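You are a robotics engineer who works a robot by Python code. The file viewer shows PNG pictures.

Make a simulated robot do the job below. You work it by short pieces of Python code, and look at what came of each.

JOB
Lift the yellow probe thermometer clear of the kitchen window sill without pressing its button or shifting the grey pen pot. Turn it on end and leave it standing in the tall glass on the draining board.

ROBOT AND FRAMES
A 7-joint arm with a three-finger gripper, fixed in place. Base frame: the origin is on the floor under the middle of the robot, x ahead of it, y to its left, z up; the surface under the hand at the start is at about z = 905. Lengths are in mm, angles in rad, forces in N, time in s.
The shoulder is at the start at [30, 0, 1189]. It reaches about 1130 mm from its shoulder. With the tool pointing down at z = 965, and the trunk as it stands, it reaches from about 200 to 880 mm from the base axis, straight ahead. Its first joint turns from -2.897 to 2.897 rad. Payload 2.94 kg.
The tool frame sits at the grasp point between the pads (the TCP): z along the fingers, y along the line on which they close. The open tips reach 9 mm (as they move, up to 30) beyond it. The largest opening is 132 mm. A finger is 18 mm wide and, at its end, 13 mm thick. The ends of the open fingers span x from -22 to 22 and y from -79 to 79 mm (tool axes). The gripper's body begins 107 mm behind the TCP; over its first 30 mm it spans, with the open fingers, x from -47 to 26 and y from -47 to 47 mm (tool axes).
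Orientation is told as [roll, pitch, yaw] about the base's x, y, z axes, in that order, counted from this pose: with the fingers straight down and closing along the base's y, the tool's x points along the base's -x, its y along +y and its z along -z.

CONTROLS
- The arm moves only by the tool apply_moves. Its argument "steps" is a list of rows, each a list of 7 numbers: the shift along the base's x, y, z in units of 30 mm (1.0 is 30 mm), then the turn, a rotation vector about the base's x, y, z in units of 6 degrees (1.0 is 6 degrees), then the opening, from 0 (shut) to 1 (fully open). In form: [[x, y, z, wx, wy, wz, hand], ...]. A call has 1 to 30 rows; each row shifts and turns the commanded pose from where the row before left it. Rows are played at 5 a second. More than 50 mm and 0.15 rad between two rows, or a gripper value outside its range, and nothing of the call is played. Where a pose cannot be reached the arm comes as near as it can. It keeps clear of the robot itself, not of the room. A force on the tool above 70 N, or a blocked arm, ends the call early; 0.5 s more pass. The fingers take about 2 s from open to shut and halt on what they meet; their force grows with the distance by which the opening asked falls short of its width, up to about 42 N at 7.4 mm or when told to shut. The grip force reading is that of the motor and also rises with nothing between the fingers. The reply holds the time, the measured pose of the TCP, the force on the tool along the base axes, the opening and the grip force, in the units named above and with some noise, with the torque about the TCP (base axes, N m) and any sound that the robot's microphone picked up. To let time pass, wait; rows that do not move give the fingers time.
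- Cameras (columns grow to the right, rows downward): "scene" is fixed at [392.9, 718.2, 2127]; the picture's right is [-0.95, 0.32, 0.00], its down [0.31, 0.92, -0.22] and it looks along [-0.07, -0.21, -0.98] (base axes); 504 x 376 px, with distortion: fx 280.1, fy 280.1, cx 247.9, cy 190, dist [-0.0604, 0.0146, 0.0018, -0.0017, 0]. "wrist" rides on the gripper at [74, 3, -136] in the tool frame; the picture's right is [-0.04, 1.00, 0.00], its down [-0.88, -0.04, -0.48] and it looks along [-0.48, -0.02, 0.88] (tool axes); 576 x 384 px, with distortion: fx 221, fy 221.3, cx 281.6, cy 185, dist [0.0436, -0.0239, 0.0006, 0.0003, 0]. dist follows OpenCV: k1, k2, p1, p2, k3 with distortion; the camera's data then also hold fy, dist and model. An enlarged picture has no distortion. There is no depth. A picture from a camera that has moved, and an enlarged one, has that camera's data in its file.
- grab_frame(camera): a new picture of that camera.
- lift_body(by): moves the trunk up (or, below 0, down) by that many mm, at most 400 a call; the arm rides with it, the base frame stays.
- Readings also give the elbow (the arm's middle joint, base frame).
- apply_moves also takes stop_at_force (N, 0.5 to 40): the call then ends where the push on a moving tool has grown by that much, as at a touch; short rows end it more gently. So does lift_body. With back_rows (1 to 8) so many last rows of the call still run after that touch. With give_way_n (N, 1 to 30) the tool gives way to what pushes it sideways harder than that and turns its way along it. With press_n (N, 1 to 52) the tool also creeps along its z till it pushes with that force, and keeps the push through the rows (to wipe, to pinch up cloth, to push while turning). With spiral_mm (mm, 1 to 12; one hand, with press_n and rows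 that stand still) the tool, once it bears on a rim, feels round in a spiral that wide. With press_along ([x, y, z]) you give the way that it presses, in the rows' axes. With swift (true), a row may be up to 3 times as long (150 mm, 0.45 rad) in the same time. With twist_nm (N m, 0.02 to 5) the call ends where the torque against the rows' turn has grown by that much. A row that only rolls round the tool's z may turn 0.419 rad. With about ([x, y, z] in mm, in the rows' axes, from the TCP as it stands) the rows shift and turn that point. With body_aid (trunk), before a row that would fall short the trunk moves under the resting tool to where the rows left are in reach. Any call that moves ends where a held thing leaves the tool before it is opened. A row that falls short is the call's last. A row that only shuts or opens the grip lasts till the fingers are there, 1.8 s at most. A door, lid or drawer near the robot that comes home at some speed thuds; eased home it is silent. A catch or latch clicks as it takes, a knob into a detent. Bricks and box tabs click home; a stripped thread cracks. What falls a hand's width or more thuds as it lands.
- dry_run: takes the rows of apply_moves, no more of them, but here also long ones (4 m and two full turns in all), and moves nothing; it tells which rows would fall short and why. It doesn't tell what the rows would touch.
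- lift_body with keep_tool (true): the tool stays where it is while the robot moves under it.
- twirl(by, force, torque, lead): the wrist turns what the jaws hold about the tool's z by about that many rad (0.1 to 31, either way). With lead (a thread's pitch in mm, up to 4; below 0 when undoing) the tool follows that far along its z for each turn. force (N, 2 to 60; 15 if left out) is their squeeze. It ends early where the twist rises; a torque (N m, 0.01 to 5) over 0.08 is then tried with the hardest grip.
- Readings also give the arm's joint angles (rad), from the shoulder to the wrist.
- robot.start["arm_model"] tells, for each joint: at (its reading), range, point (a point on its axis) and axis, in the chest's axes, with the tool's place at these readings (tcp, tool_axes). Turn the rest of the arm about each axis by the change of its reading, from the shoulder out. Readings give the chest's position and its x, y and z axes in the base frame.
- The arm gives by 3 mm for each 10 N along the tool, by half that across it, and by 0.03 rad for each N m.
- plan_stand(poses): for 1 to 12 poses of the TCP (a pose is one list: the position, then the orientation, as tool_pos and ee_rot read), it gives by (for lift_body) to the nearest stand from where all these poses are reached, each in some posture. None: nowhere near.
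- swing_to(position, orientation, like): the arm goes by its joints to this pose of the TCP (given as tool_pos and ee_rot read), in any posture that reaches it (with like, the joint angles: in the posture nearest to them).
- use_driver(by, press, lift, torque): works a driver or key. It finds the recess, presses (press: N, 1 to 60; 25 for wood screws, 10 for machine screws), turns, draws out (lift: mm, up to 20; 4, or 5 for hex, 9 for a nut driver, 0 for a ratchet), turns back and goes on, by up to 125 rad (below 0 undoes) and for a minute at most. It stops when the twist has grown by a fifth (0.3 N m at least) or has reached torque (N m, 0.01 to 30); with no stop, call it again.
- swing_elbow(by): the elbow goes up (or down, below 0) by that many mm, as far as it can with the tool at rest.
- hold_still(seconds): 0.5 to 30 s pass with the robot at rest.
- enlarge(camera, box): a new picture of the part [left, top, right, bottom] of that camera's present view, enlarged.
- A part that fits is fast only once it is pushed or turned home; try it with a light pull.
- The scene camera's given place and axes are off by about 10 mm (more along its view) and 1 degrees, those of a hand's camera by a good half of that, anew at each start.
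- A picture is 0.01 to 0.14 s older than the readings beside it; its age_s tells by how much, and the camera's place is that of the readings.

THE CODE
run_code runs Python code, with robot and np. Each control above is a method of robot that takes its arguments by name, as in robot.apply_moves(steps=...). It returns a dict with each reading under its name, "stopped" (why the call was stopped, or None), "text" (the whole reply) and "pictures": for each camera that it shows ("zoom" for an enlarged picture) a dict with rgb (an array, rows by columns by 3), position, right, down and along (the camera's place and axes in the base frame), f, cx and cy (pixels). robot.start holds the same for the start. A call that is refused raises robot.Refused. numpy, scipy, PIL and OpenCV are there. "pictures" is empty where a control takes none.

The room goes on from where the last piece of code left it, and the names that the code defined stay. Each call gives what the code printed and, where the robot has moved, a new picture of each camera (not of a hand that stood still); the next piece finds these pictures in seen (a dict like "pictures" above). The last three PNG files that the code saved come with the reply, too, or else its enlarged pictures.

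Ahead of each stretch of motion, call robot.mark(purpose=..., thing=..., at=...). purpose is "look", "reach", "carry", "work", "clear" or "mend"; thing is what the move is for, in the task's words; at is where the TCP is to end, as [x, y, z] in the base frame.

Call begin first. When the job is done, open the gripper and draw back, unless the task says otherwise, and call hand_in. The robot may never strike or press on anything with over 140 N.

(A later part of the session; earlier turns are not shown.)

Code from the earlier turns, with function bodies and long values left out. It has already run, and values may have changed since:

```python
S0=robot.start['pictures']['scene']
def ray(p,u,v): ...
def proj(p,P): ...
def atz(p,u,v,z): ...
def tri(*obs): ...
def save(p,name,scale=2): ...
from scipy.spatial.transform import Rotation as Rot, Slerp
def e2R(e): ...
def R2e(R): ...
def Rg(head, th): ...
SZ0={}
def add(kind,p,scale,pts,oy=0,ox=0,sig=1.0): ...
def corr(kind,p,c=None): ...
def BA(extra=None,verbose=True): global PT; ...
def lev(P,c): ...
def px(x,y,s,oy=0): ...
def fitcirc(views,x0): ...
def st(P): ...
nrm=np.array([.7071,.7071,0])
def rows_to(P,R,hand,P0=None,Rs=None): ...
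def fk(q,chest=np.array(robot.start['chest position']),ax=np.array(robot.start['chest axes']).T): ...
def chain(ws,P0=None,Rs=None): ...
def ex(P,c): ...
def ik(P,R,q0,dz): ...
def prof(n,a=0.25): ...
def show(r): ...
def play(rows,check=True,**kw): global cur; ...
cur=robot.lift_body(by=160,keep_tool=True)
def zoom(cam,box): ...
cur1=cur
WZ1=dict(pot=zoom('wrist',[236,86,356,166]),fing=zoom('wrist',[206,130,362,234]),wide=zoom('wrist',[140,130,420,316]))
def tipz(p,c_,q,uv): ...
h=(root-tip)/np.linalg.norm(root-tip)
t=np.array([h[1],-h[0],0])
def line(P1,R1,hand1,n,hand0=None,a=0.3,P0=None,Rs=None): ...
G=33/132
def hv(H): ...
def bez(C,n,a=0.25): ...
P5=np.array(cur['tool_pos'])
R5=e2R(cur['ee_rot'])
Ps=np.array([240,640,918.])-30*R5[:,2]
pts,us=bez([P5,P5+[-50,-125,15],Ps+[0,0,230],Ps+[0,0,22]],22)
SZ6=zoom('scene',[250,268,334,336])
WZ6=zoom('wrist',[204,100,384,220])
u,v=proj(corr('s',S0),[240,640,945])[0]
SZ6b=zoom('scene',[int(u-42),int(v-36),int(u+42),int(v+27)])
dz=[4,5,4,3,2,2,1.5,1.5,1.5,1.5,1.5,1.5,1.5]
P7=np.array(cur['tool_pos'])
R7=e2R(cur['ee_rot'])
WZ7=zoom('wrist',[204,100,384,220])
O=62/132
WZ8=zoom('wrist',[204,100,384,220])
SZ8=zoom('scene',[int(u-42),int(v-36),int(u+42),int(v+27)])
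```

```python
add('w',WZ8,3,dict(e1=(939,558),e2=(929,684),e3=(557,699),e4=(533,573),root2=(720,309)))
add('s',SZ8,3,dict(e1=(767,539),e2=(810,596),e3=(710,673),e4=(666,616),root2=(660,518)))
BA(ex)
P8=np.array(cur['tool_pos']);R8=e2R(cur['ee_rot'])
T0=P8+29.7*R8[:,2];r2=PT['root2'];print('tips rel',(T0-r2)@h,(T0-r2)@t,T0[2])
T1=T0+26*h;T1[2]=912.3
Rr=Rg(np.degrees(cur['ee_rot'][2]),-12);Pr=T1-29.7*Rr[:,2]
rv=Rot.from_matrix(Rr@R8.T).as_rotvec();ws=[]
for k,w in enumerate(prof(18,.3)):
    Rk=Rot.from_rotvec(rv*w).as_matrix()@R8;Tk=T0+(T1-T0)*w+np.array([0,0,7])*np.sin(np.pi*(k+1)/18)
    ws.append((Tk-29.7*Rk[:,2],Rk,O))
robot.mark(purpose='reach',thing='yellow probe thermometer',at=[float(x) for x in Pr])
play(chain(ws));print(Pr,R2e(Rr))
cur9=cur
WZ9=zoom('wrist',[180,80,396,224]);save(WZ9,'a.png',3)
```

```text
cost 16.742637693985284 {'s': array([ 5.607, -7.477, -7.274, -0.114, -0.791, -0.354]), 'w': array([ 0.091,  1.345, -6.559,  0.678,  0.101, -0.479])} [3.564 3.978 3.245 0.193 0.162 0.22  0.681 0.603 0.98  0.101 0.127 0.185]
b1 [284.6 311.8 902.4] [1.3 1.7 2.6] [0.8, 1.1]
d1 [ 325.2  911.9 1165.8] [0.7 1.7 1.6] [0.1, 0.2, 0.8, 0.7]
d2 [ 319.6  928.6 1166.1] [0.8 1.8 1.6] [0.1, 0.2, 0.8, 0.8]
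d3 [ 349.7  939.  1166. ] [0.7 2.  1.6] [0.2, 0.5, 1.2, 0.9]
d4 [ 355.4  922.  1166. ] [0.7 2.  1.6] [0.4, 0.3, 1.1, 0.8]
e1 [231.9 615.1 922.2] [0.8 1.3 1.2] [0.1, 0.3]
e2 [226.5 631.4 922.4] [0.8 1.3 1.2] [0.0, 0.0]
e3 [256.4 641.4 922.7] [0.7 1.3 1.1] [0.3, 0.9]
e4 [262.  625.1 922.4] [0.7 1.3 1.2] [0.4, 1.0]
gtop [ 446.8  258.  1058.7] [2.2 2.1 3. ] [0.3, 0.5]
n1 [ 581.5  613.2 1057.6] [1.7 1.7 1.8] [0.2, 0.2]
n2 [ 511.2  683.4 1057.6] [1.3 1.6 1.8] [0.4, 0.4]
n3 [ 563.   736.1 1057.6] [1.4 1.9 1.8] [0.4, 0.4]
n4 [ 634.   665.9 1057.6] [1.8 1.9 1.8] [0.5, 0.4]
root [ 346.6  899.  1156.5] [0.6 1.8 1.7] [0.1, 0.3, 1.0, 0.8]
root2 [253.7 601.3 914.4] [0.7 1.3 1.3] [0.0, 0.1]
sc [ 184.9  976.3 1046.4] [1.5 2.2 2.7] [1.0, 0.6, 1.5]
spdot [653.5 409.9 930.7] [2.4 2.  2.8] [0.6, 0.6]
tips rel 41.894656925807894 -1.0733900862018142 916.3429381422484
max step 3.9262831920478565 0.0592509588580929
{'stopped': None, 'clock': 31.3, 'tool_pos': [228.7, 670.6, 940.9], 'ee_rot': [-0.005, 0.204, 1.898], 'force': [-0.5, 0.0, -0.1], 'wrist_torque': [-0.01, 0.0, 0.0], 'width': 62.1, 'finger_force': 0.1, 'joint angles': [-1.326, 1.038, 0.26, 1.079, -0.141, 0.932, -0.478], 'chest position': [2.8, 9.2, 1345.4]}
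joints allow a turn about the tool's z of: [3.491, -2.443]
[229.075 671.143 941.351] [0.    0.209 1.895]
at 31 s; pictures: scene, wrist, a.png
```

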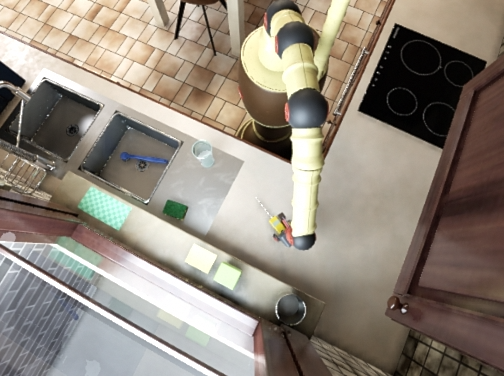

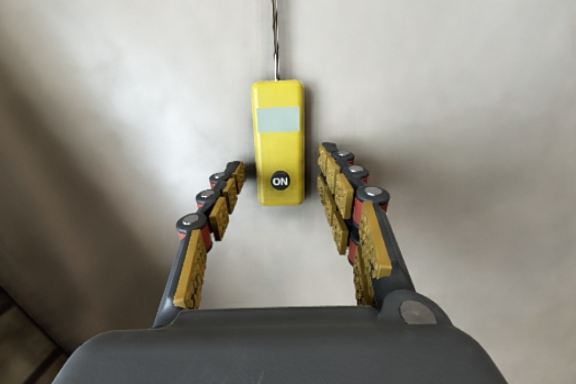

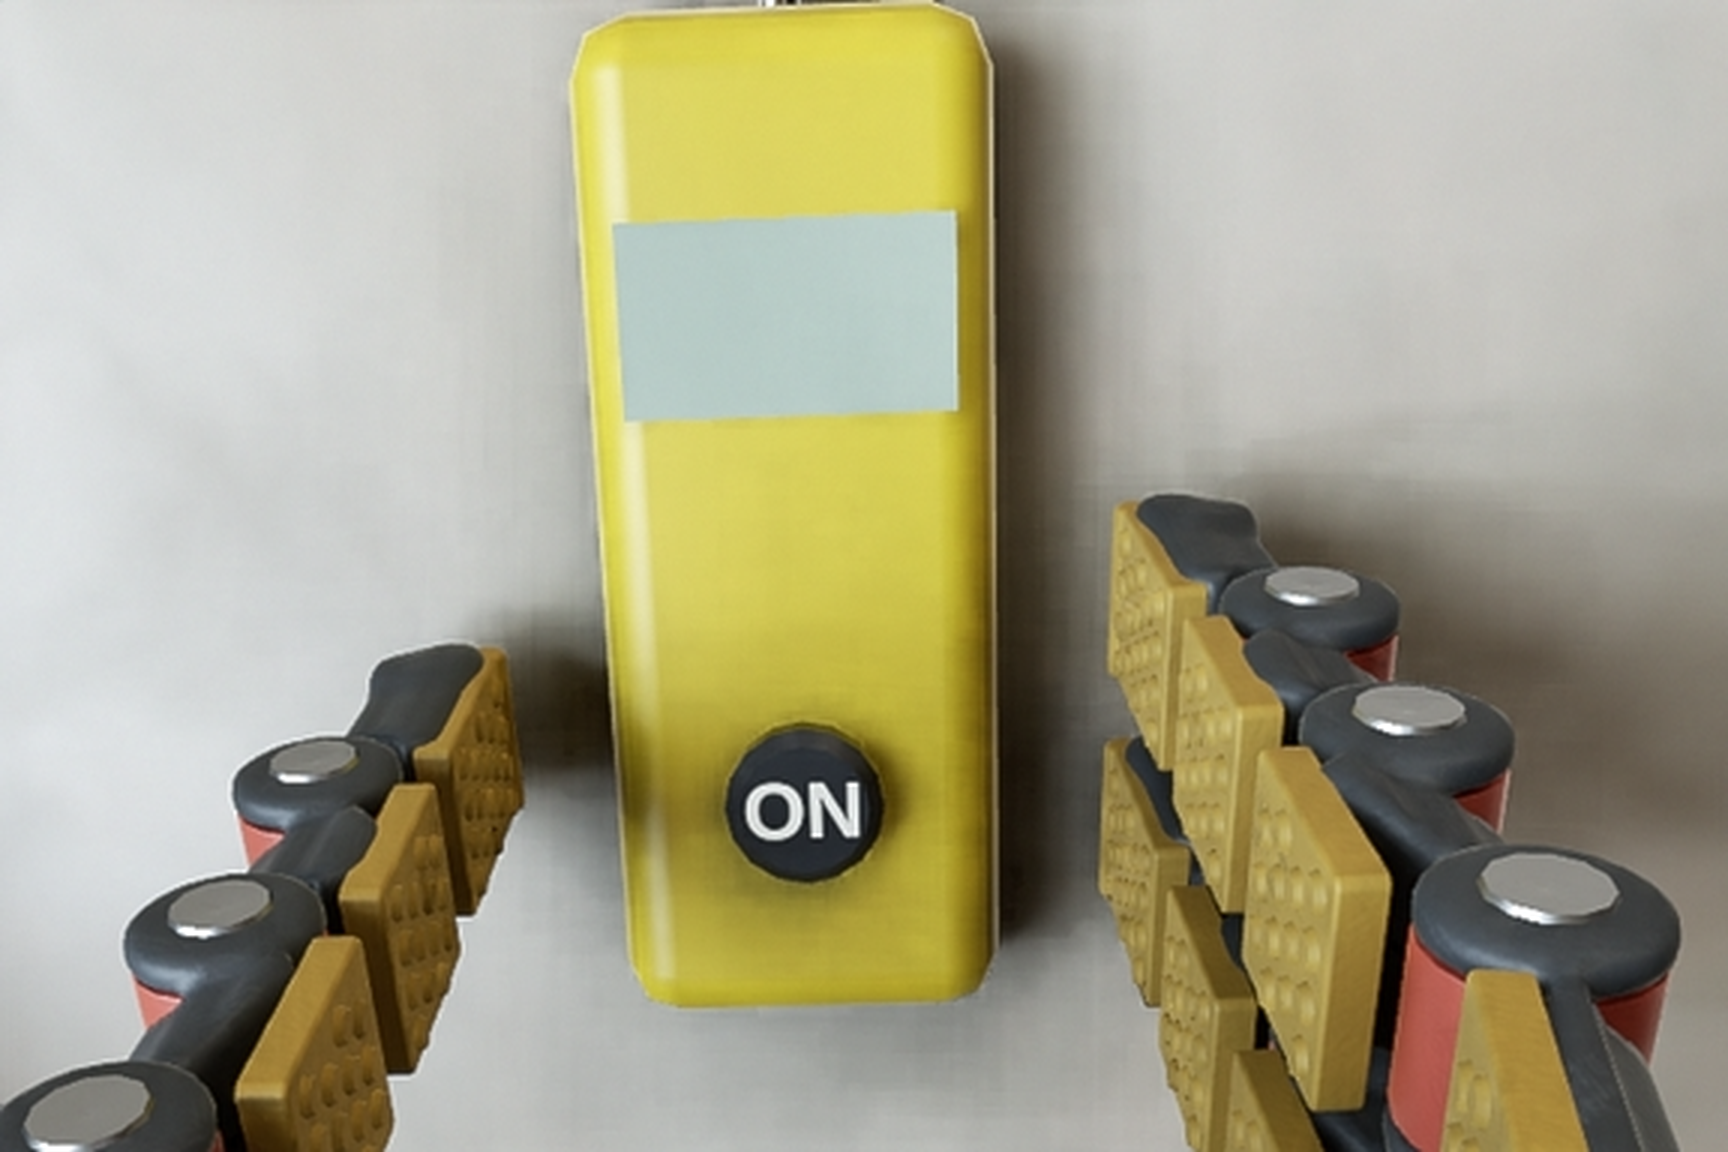

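```python
add('w',WZ9,3,dict(e1=(956,210),e2=(958,409),e3=(625,421),e4=(613,225)))
BA(ex)
play([[0,0,0,0,0,0,G]],check=False)
cur10=cur
WZ10=zoom('wrist',[180,80,396,224]);save(WZ10,'a.png',3)
```

```text
cost 20.80266108253873 {'s': array([ 6.655, -8.485, -5.452, -0.118, -0.847, -0.213]), 'w': array([ 0.326,  1.496, -7.226,  0.686,  0.014, -0.28 ])} [3.489 3.909 3.075 0.183 0.157 0.208 0.671 0.577 0.738 0.098 0.11  0.154]
b1 [284.  311.1 901.9] [1.3 1.4 2.5] [0.9, 1.2]
d1 [ 325.8  910.  1167.5] [0.6 1.4 1.2] [0.1, 0.2, 0.9, 0.7]
d2 [ 320.3  926.6 1167.8] [0.6 1.5 1.2] [0.1, 0.1, 0.9, 0.8]
d3 [ 350.3  936.9 1167.7] [0.6 1.7 1.2] [0.1, 0.5, 1.2, 1.1]
d4 [ 355.9  919.9 1167.7] [0.6 1.6 1.3] [0.5, 0.3, 1.2, 0.9]
e1 [232.6 613.7 923.5] [0.6 0.6 0.5] [0.4, 0.8, 0.6]
e2 [226.9 630.6 923.2] [0.6 0.5 0.5] [0.4, 0.2, 0.4]
e3 [256.9 640.8 923.3] [0.6 0.6 0.5] [0.6, 1.2, 1.1]
e4 [262.5 624.  923.3] [0.6 0.6 0.5] [0.7, 1.2, 1.3]
gtop [ 445.8  257.1 1059.1] [2.1 1.8 3. ] [0.4, 0.6]
n1 [ 580.9  611.6 1058.9] [1.6 1.4 1.6] [0.2, 0.2]
n2 [ 510.9  681.9 1058.9] [1.3 1.3 1.6] [0.4, 0.4]
n3 [ 562.7  734.2 1059. ] [1.4 1.5 1.6] [0.4, 0.4]
n4 [ 633.4  664.  1059. ] [1.7 1.6 1.6] [0.4, 0.4]
root [ 347.   897.1 1158.3] [0.5 1.5 1.3] [0.4, 0.4, 1.0, 0.6]
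root2 [253.9 600.3 915.2] [0.6 1.  0.9] [0.1, 0.3]
sc [ 186.3  974.3 1048.9] [1.2 1.9 2.3] [1.0, 0.7, 1.4]
spdot [652.8 408.3 931.4] [2.3 1.7 2.7] [0.6, 0.5]
max step 0.0 0.0
{'stopped': None, 'clock': 33.0, 'tool_pos': [228.5, 670.7, 940.9], 'ee_rot': [-0.009, 0.206, 1.897], 'force': [0.8, 0.1, -0.5], 'wrist_torque': [0.05, 0.02, 0.03], 'width': 39.6, 'finger_force': 35.7, 'joint angles': [-1.33, 1.042, 0.26, 1.075, -0.148, 0.935, -0.469], 'chest position': [2.9, 9.3, 1345.3]}
mean force: [-0.08, 0.17, 0.13]
joints allow a turn about the tool's z of: [3.491, -2.443]
at 33 s; pictures: scene, wrist, a.png
```

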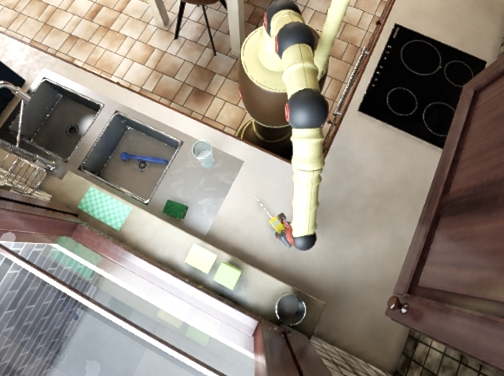

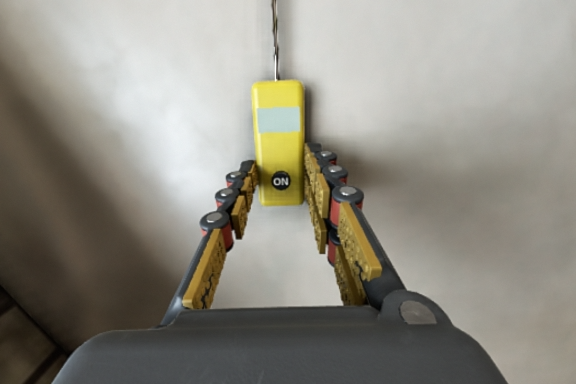

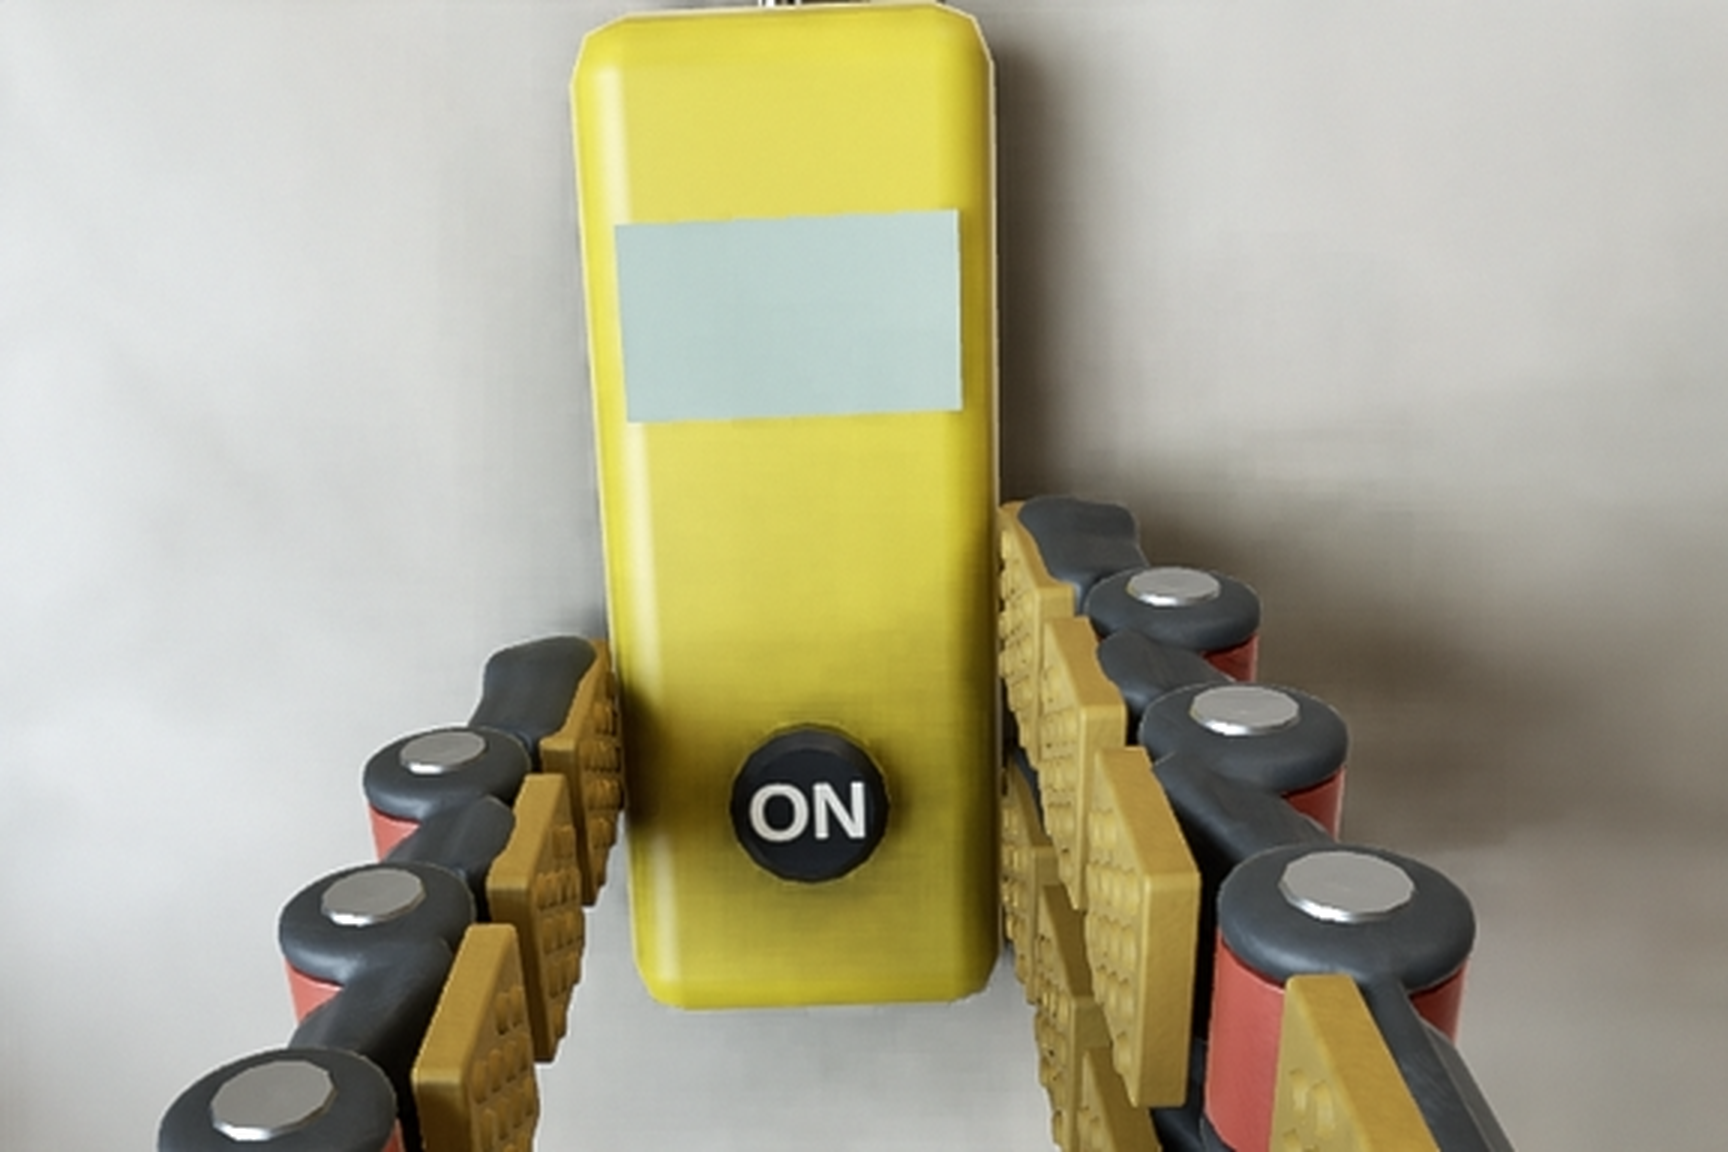

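```python
P10=np.array(cur['tool_pos']);R10=e2R((np.array(cur9['ee_rot'])+cur10['ee_rot'])/2)
r2=PT['root2'].copy();r2[2]=913.8;h2=hv(108.7)
rootT=R10.T@(r2-P10);axT=R10.T@(-h2);tipT=rootT+120*axT;print(rootT,axT,tipT)
GL=PT['gtop'].copy()
HG=108.7
Ra=Rg(HG,90-np.degrees(np.arctan2(axT[2],axT[0])));print('axis on end',Ra@axT)
tip0=P10+R10@tipT;tip1=GL+[0,0,25]
Pa=tip1-Ra@tipT
pts,us=bez([P10,P10+[0,0,190],Pa+[-90,190,40],Pa],28,.22)
rv=Rot.from_matrix(Ra@R10.T).as_rotvec()
def sm(x): x=np.clip(x,0,1);return x*x*(3-2*x)
ws=[];q=np.array(cur['joint angles'])
for P,w in zip(pts,us):
    k=0.5*sm((w-.06)/.94)+0.5*np.clip((w-.06)/.94,0,1)
    Rk=Rot.from_rotvec(rv*k).as_matrix()@R10;ws.append((P,Rk,G));tp=P+Rk@tipT
    q,e,jp=ik(P,Rk,q,157)
    print(P.round(),'tip',tp.round(),'to glass',np.linalg.norm((tp-GL)[:2]).round(),'cam z',(P+Rk@[95,0,-120])[2].round(),q.round(2))
rows=chain(ws);print(robot.dry_run(steps=[[float(x) for x in r] for r in rows])['text'])
```

```text
[67.73  -1.152 41.771] [0.979 0.002 0.204] [185.217  -0.942  66.198]
axis on end [-0.002 -0.001 -1.   ]
[229. 671. 945.] tip [292. 487. 918.] to glass 276.0 cam z 1081.0 [-1.33  1.07  0.24  1.04 -0.14  0.96 -0.48]
[229. 670. 953.] tip [293. 486. 926.] to glass 276.0 cam z 1090.0 [-1.33  1.06  0.24  1.05 -0.14  0.96 -0.48]
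[229. 669. 966.] tip [293. 485. 939.] to glass 275.0 cam z 1103.0 [-1.33  1.03  0.24  1.07 -0.14  0.97 -0.48]
[231. 667. 983.] tip [294. 483. 955.] to glass 272.0 cam z 1120.0 [-1.32  1.    0.24  1.09 -0.14  0.98 -0.49]
[ 233.  662. 1005.] tip [297. 479. 971.] to glass 267.0 cam z 1139.0 [-1.31  0.93  0.26  1.15 -0.12  0.95 -0.51]
[ 238.  653. 1030.] tip [301. 472. 987.] to glass 259.0 cam z 1161.0 [-1.29  0.85  0.28  1.22 -0.1   0.9  -0.54]
[ 244.  641. 1056.] tip [ 306.  463. 1002.] to glass 249.0 cam z 1182.0 [-1.27  0.75  0.3   1.3  -0.06  0.84 -0.59]
[ 252.  627. 1082.] tip [ 313.  453. 1015.] to glass 237.0 cam z 1201.0 [-1.23  0.66  0.32  1.39 -0.    0.77 -0.66]
[ 260.  611. 1106.] tip [ 319.  442. 1025.] to glass 224.0 cam z 1218.0 [-1.19  0.57  0.34  1.47  0.07  0.7  -0.76]
[ 270.  594. 1128.] tip [ 326.  431. 1033.] to glass 211.0 cam z 1232.0 [-1.14  0.47  0.36  1.55  0.17  0.64 -0.89]
[ 279.  575. 1149.] tip [ 333.  420. 1040.] to glass 198.0 cam z 1243.0 [-1.09  0.39  0.39  1.62  0.31  0.59 -1.05]
[ 290.  555. 1169.] tip [ 341.  410. 1046.] to glass 186.0 cam z 1251.0 [-1.03  0.3   0.43  1.68  0.48  0.57 -1.26]
[ 301.  534. 1187.] tip [ 348.  401. 1050.] to glass 174.0 cam z 1257.0 [-0.95  0.21  0.49  1.72  0.66  0.57 -1.48]
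[ 312.  512. 1204.] tip [ 355.  391. 1054.] to glass 162.0 cam z 1261.0 [-0.87  0.13  0.55  1.74  0.83  0.6  -1.7 ]
[ 324.  490. 1219.] tip [ 362.  382. 1058.] to glass 151.0 cam z 1263.0 [-0.79  0.06  0.6   1.76  0.98  0.67 -1.89]
[ 336.  466. 1233.] tip [ 369.  374. 1062.] to glass 140.0 cam z 1263.0 [-0.7   0.01  0.65  1.78  1.09  0.75 -2.05]
[ 349.  442. 1246.] tip [ 376.  365. 1067.] to glass 128.0 cam z 1261.0 [-0.6  -0.02  0.68  1.79  1.16  0.85 -2.18]
[ 362.  417. 1257.] tip [ 384.  356. 1071.] to glass 117.0 cam z 1258.0 [-0.51 -0.04  0.7   1.79  1.21  0.95 -2.28]
[ 374.  392. 1266.] tip [ 391.  346. 1075.] to glass 104.0 cam z 1255.0 [-0.41 -0.03  0.72  1.79  1.24  1.06 -2.37]
[ 387.  366. 1274.] tip [ 399.  335. 1080.] to glass 91.0 cam z 1250.0 [-0.32 -0.02  0.74  1.78  1.25  1.17 -2.43]
[ 401.  340. 1279.] tip [ 408.  323. 1083.] to glass 76.0 cam z 1244.0 [-0.24  0.01  0.75  1.76  1.24  1.27 -2.49]
[ 414.  313. 1283.] tip [ 416.  309. 1086.] to glass 60.0 cam z 1237.0 [-0.16  0.05  0.75  1.73  1.23  1.36 -2.53]
[ 426.  289. 1284.] tip [ 424.  296. 1088.] to glass 44.0 cam z 1231.0 [-0.1   0.09  0.76  1.7   1.21  1.43 -2.56]
[ 435.  269. 1284.] tip [ 432.  283. 1088.] to glass 30.0 cam z 1224.0 [-0.05  0.13  0.76  1.68  1.2   1.49 -2.58]
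[ 443.  253. 1283.] tip [ 437.  273. 1087.] to glass 18.0 cam z 1219.0 [-0.01  0.16  0.76  1.65  1.18  1.53 -2.6 ]
[ 448.  242. 1281.] tip [ 442.  265. 1086.] to glass 9.0 cam z 1215.0 [ 0.01  0.18  0.76  1.63  1.17  1.56 -2.61]
[ 452.  234. 1280.] tip [ 445.  260. 1085.] to glass 3.0 cam z 1212.0 [ 0.03  0.2   0.76  1.62  1.16  1.58 -2.61]
[ 454.  231. 1279.] tip [ 446.  257. 1084.] to glass 0.0 cam z 1210.0 [ 0.03  0.2   0.76  1.62  1.16  1.58 -2.62]
every row is in reach
at 33 s; pictures: scene, wrist
```

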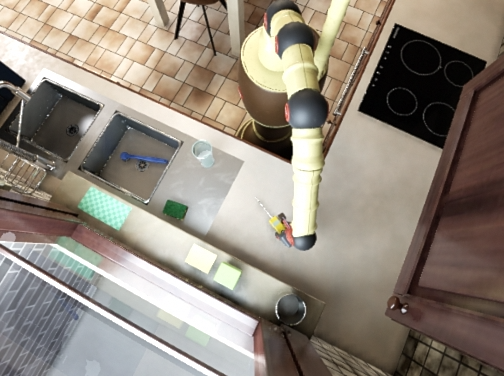

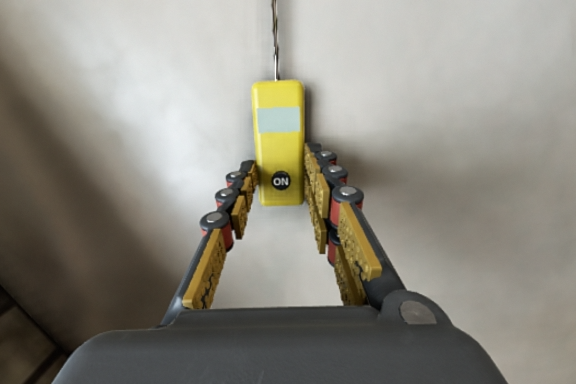

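```python
pts,us=bez([P10,P10+[0,0,200],Pa+[-90,190,65],Pa],30,.22)
ws=[]
for P,w in zip(pts,us):
    k=0.5*sm((w-.06)/.94)+0.5*np.clip((w-.06)/.94,0,1)
    ws.append((P,Rot.from_rotvec(rv*k).as_matrix()@R10,G))
robot.mark(purpose='carry',thing='yellow probe thermometer',at=[float(x) for x in Pa])
play(chain(ws));print(Pa)
cur11=cur;P11=np.array(cur['tool_pos']);R11=e2R(cur['ee_rot']);print('tip',P11+R11@tipT,R11@axT)
WZ11=zoom('wrist',[180,80,396,224]);save(WZ11,'a.png',3)
SZ11=zoom('scene',[150,105,250,180]);save(SZ11,'b.png',3)
print(proj(corr('s',SZ11),[P11+R11@tipT,P11+R11@rootT,GL])*3+1)
```

```text
max step 28.34817498216489 0.08794390524796515
{'stopped': 'stopped in row 9: the held thing left the tool; the commanded pose is now the measured one', 'clock': 35.1, 'tool_pos': [249.2, 629.8, 1083.6], 'ee_rot': [-0.007, -0.001, 1.9], 'force': [-0.8, -0.1, 0.0], 'wrist_torque': [0.03, 0.0, -0.01], 'width': 32.7, 'finger_force': 0.3, 'joint angles': [-1.239, 0.63, 0.33, 1.403, -0.009, 0.77, -0.656], 'chest position': [3.5, 5.6, 1344.8]}
joints allow a turn about the tool's z of: [3.665, -2.269]
stopped in row 9: the held thing left the tool; the commanded pose is now the measured one
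[ 453.58   231.111 1278.935]
tip [ 310.387  455.046 1017.225] [ 0.316 -0.926 -0.205]
[[1487.28  1216.587]
 [1754.37  1536.19 ]
 [ 790.604  670.645]]
at 35 s; pictures: scene, wrist, a.png, b.png
```

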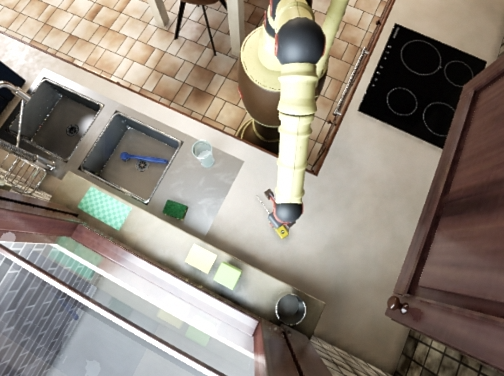

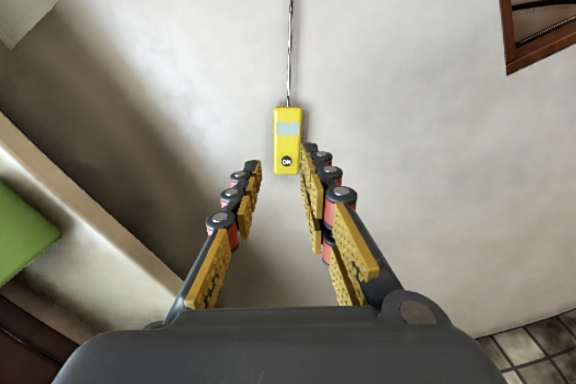

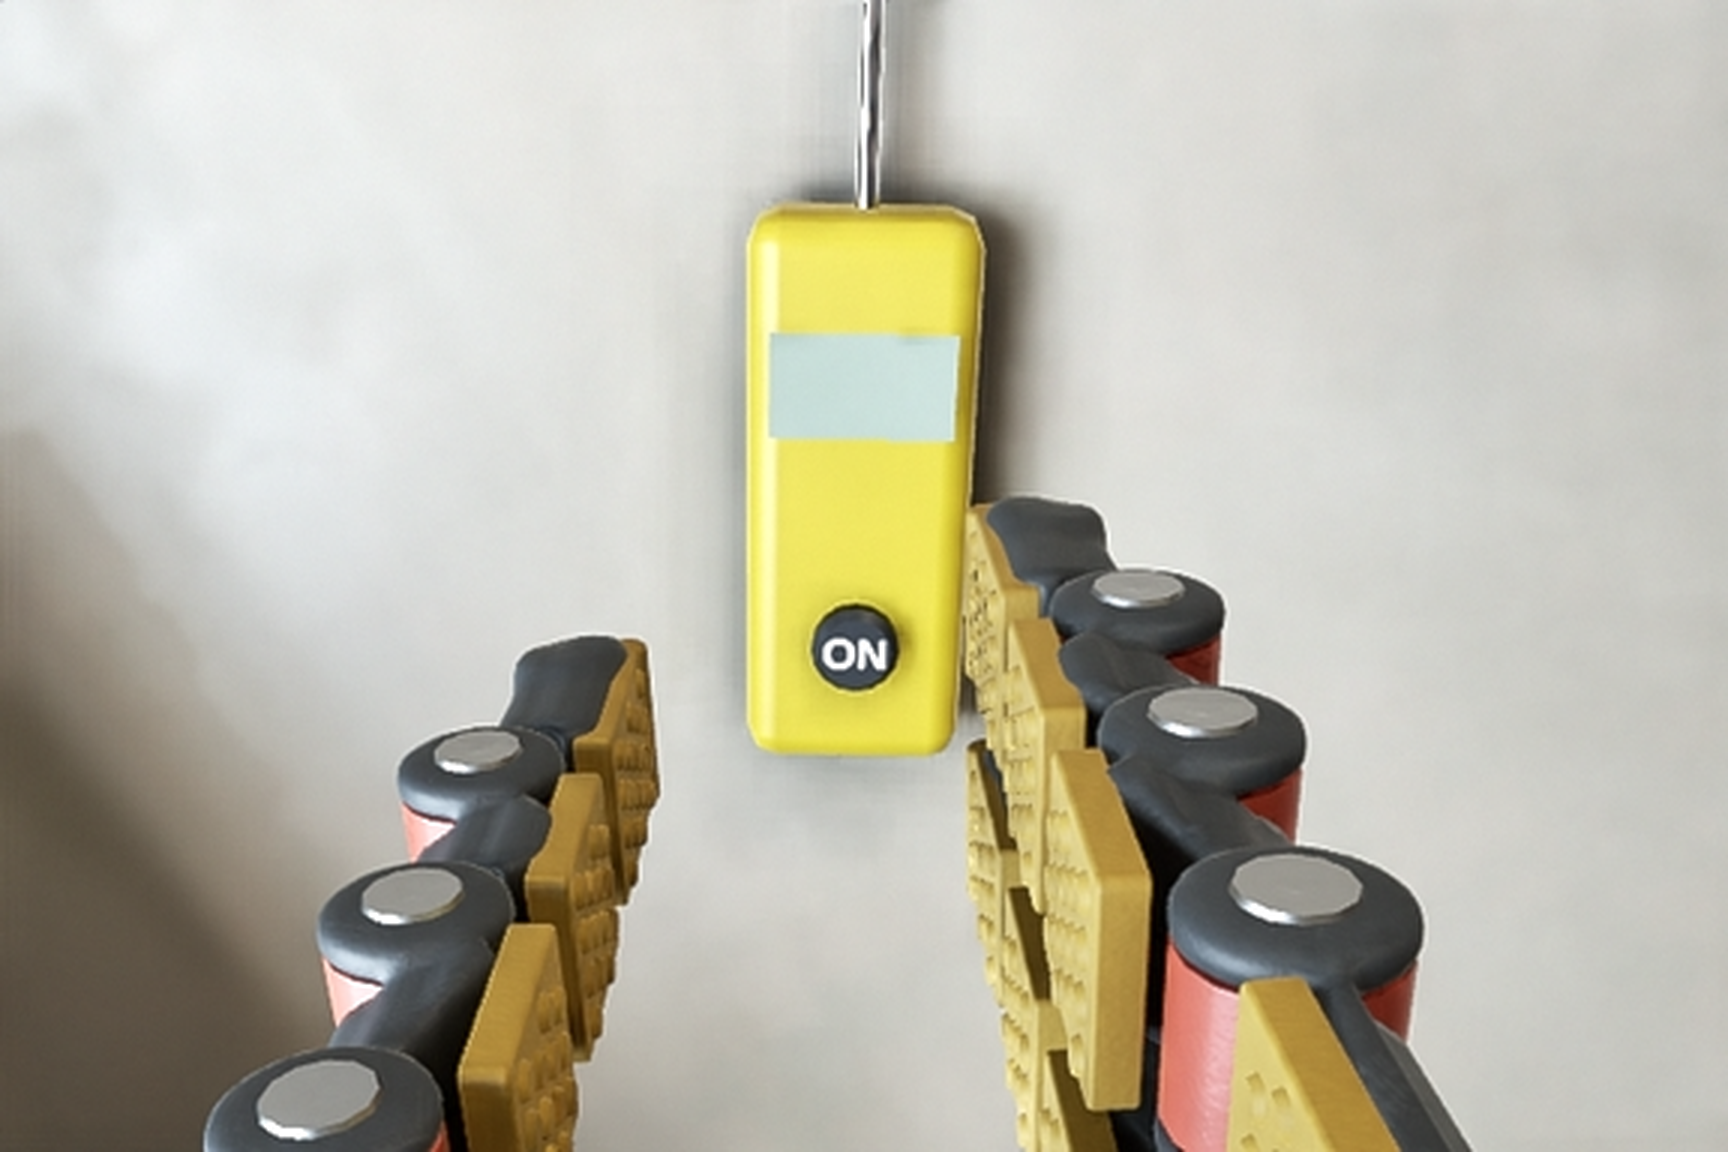

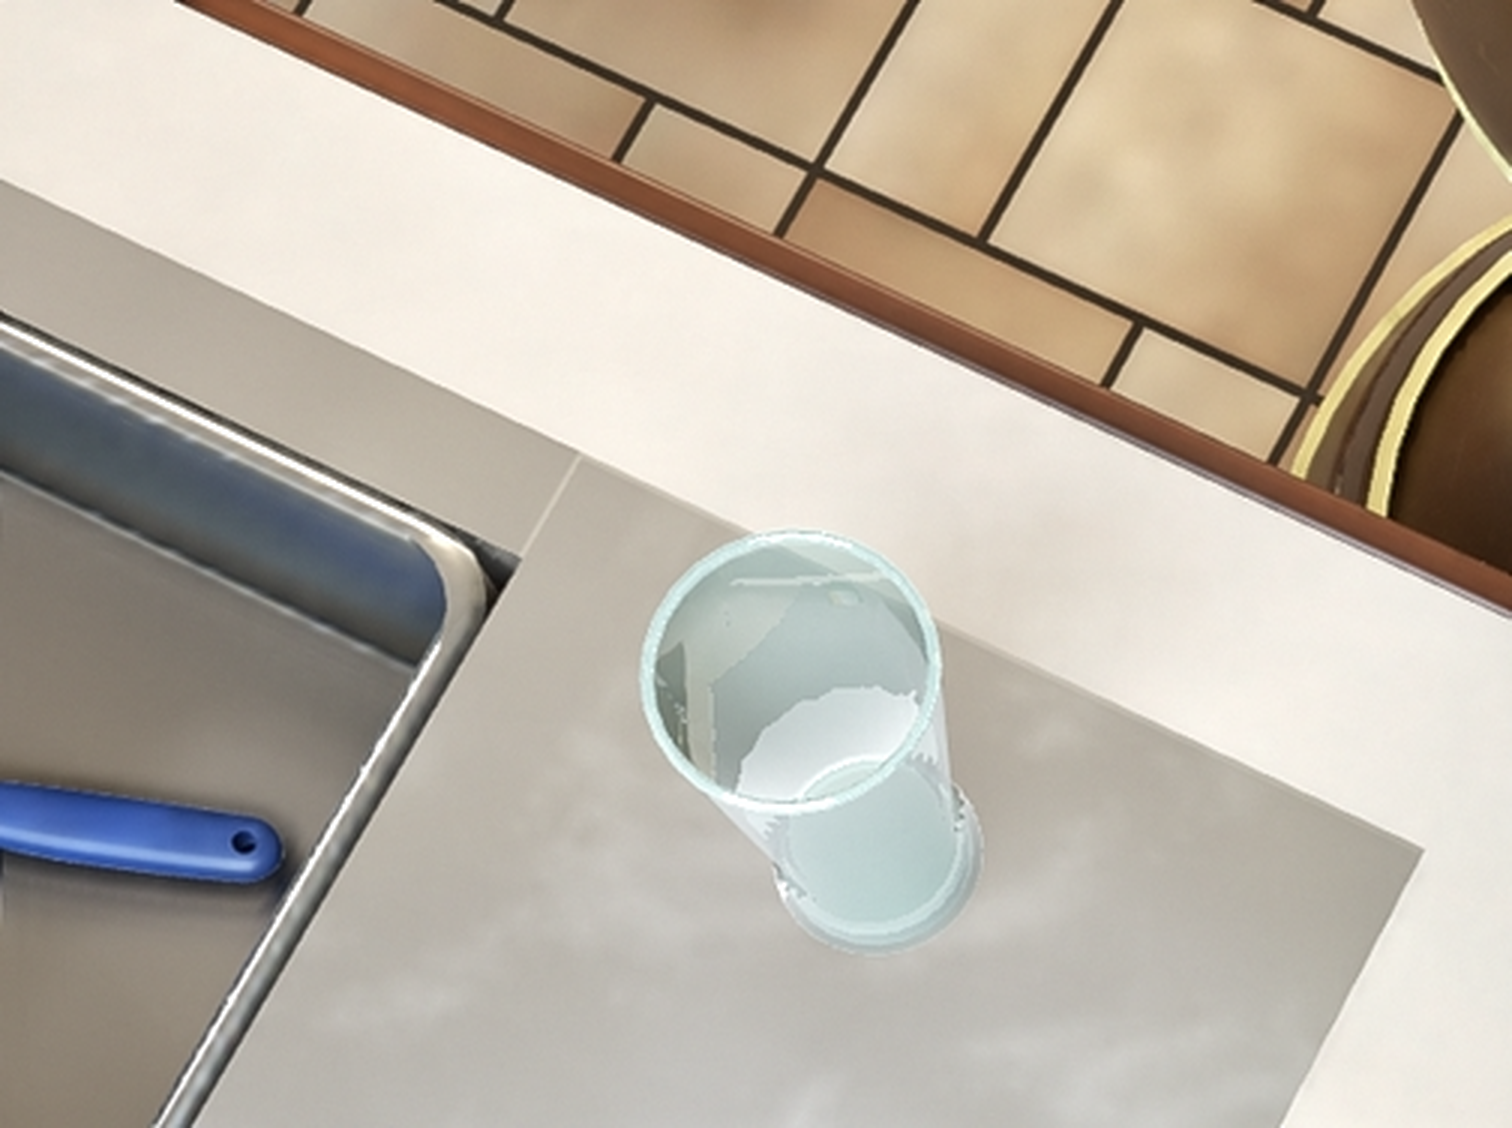

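```python
print(cur11['text'])
W=corr('w',WZ11)
D=[atz(W,*px(*q,3),923.3) for q in [(960,337),(953,442),(769,437),(770,333)]];print(np.round(D,1))
WZ11b=zoom('wrist',[230,0,350,110]);save(WZ11b,'a.png',2)
SZ11b=zoom('scene',[236,185,316,245]);save(SZ11b,'b.png',3)
print('open 62: thumb pad corners')
for q in [(412,345),(332,487),(312,536),(238,680),(211,747),(105,952)]: print(tipz(WZ1['fing'],cur1,9,px(*q,3)))
print('finger')
for q in [(1253,144),(1335,262),(1352,305),(1428,425),(1456,487),(1562,660)]: print(tipz(WZ1['fing'],cur1,22,px(*q,3)))
print('pins, loaded / free 33 / free 62')
for p,c,qs in [(WZ10,cur10,[(442,750),(398,896),(1193,585),(1243,709),(1347,885)]),(WZ11,cur11,[(478,749),(411,895),(1137,587),(1202,712),(1296,887)]),(WZ9,cur9,[(313,760),(220,908),(1311,584),(1408,708),(1549,883)])]:
    print([tipz(p,c,x,px(*q,3))[1:].round(1).tolist() for x,q in zip([10,10,23,23,23],qs)])
```

```text
clock: 35.1
tool_pos: [249.2, 629.8, 1083.6]
ee_rot: [-0.007, -0.001, 1.9]
force: [-0.8, -0.1, 0.0]
wrist_torque: [0.03, 0.0, -0.01]
width: 32.7
finger_force: 0.3
joint angles: [-1.239, 0.63, 0.33, 1.403, -0.009, 0.77, -0.656]
elbow: [140.7, 317.9, 1623.7]
joints allow a turn about the tool's z of: [3.665, -2.269]
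trunk travel left (down, up): [-410.0, 130.0]
chest position: [3.5, 5.6, 1344.8]
chest axes: [[1.0, 0.0002, -0.0025], [-0.0002, 1.0, -0.0041], [0.0025, 0.0041, 1.0]]
stopped in row 9: the held thing left the tool; the commanded pose is now the measured one
[[231.3 611.  923.3]
 [226.6 628.4 923.3]
 [257.5 636.8 923.3]
 [262.2 619.7 923.3]]
open 62: thumb pad corners
[  9.    -30.787  26.375]
[  9.    -32.181   1.692]
[  9.    -32.104  -5.54 ]
[  9.    -32.776 -23.725]
[  9.    -32.64  -30.971]
[  9.    -33.401 -49.391]
finger
[22.    30.424 25.775]
[22.    31.823  1.205]
[22.    31.506 -6.205]
[ 22.     32.22  -23.996]
[ 22.     31.984 -31.708]
[ 22.     32.621 -49.565]
pins, loaded / free 33 / free 62
[[-32.7, -1.1], [-31.0, -27.7], [32.9, -1.8], [31.6, -27.9], [32.2, -53.9]]
[[-31.4, 3.4], [-32.1, -23.8], [28.7, 4.8], [29.2, -22.9], [29.8, -49.9]]
[[-45.0, -0.5], [-45.5, -27.0], [43.0, 0.2], [43.5, -26.3], [44.3, -52.3]]
at 35 s; pictures: a.png, b.png
```

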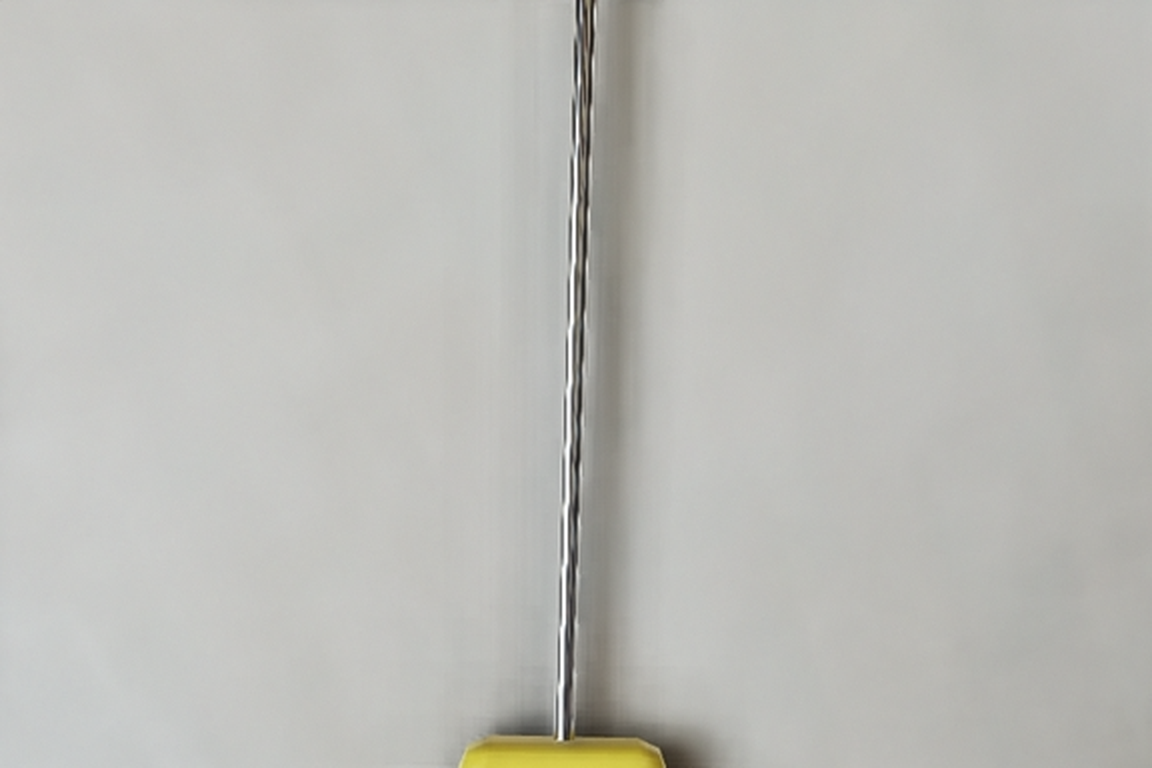

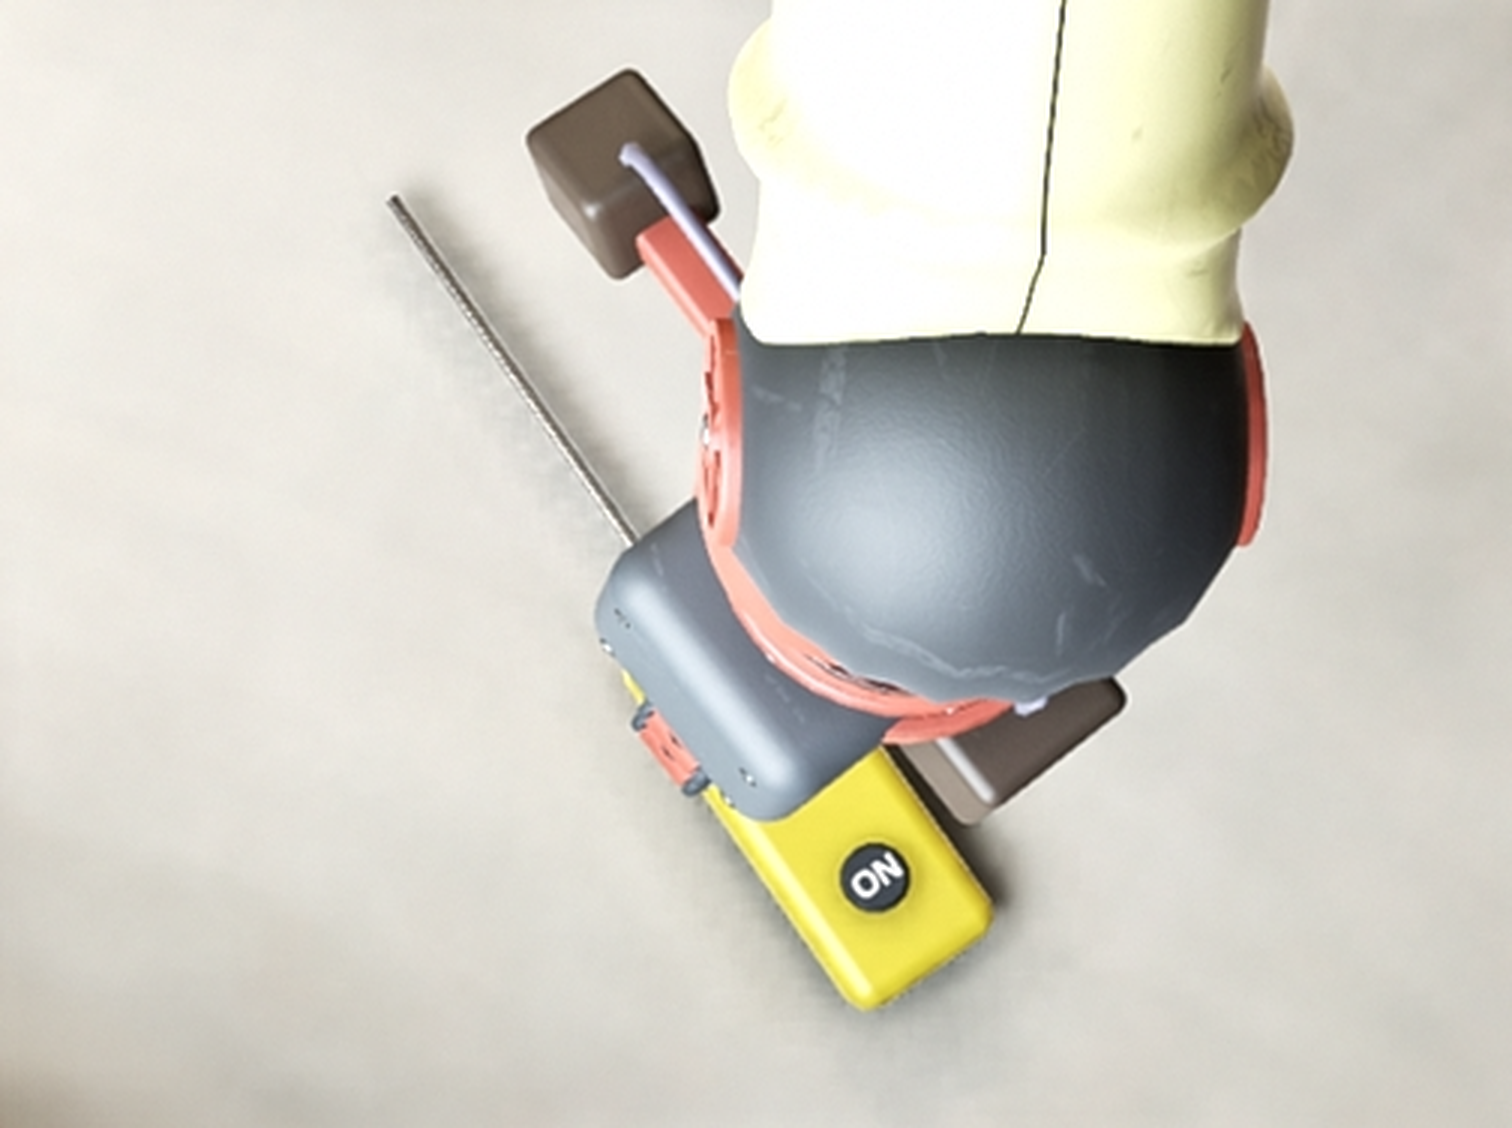

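```python
Wb=corr('w',WZ11b)
a_=atz(Wb,*px(585,5,2),913.8);b_=atz(Wb,*px(565,735,2),913.8);c_=atz(W,*px(851,750,3),920)
hh=c_-a_;hh[2]=0;hh/=np.linalg.norm(hh);H3=np.degrees(np.arctan2(hh[1],hh[0]));tt=np.array([hh[1],-hh[0],0])
r3=np.mean(D,0)-27.8*hh;r3[2]=913.8
Sb=corr('s',SZ11b);print(H3,r3,'tip',r3-120*hh,atz(Sb,*px(393,198,3),913.8),'btn',r3+76*hh,atz(Sb,*px(876,877,3),927))
Rr=Rg(H3,-2);T1=r3+60*hh;T1[2]=906.8;Pr=T1-29.7*Rr[:,2]
robot.mark(purpose='mend',thing='yellow probe thermometer',at=[float(x) for x in Pr])
play(chain(line(Pr,Rr,58/132,15,a=.35)));print(Pr,R2e(Rr))
cur12=cur
WZ12=zoom('wrist',[180,80,396,224]);save(WZ12,'a.png',3)
print(proj(corr('w',WZ12),D)*3+1)
```

```text
105.68270289722177 [251.923 597.199 913.8  ] tip [284.36  481.666 913.8  ] [283.574 484.491 913.8  ] btn [231.379 670.37  913.8  ] [231.346 671.663 927.   ]
max step 14.989013761077612 0.006648376254152677
{'stopped': None, 'clock': 38.6, 'tool_pos': [234.6, 656.3, 935.7], 'ee_rot': [0.002, 0.035, 1.842], 'force': [0.3, 0.2, 0.1], 'wrist_torque': [0.01, -0.01, 0.02], 'width': 57.7, 'finger_force': 0.1, 'joint angles': [-1.274, 0.906, 0.36, 1.22, -0.028, 0.681, -0.545], 'chest position': [2.5, 8.7, 1344.8]}
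joints allow a turn about the tool's z of: [3.491, -2.443]
[235.424 655.963 936.482] [0.    0.035 1.845]
[[970.964 341.668]
 [969.113 539.83 ]
 [624.655 550.671]
 [608.038 356.067]]
at 39 s; pictures: scene, wrist, a.png
```

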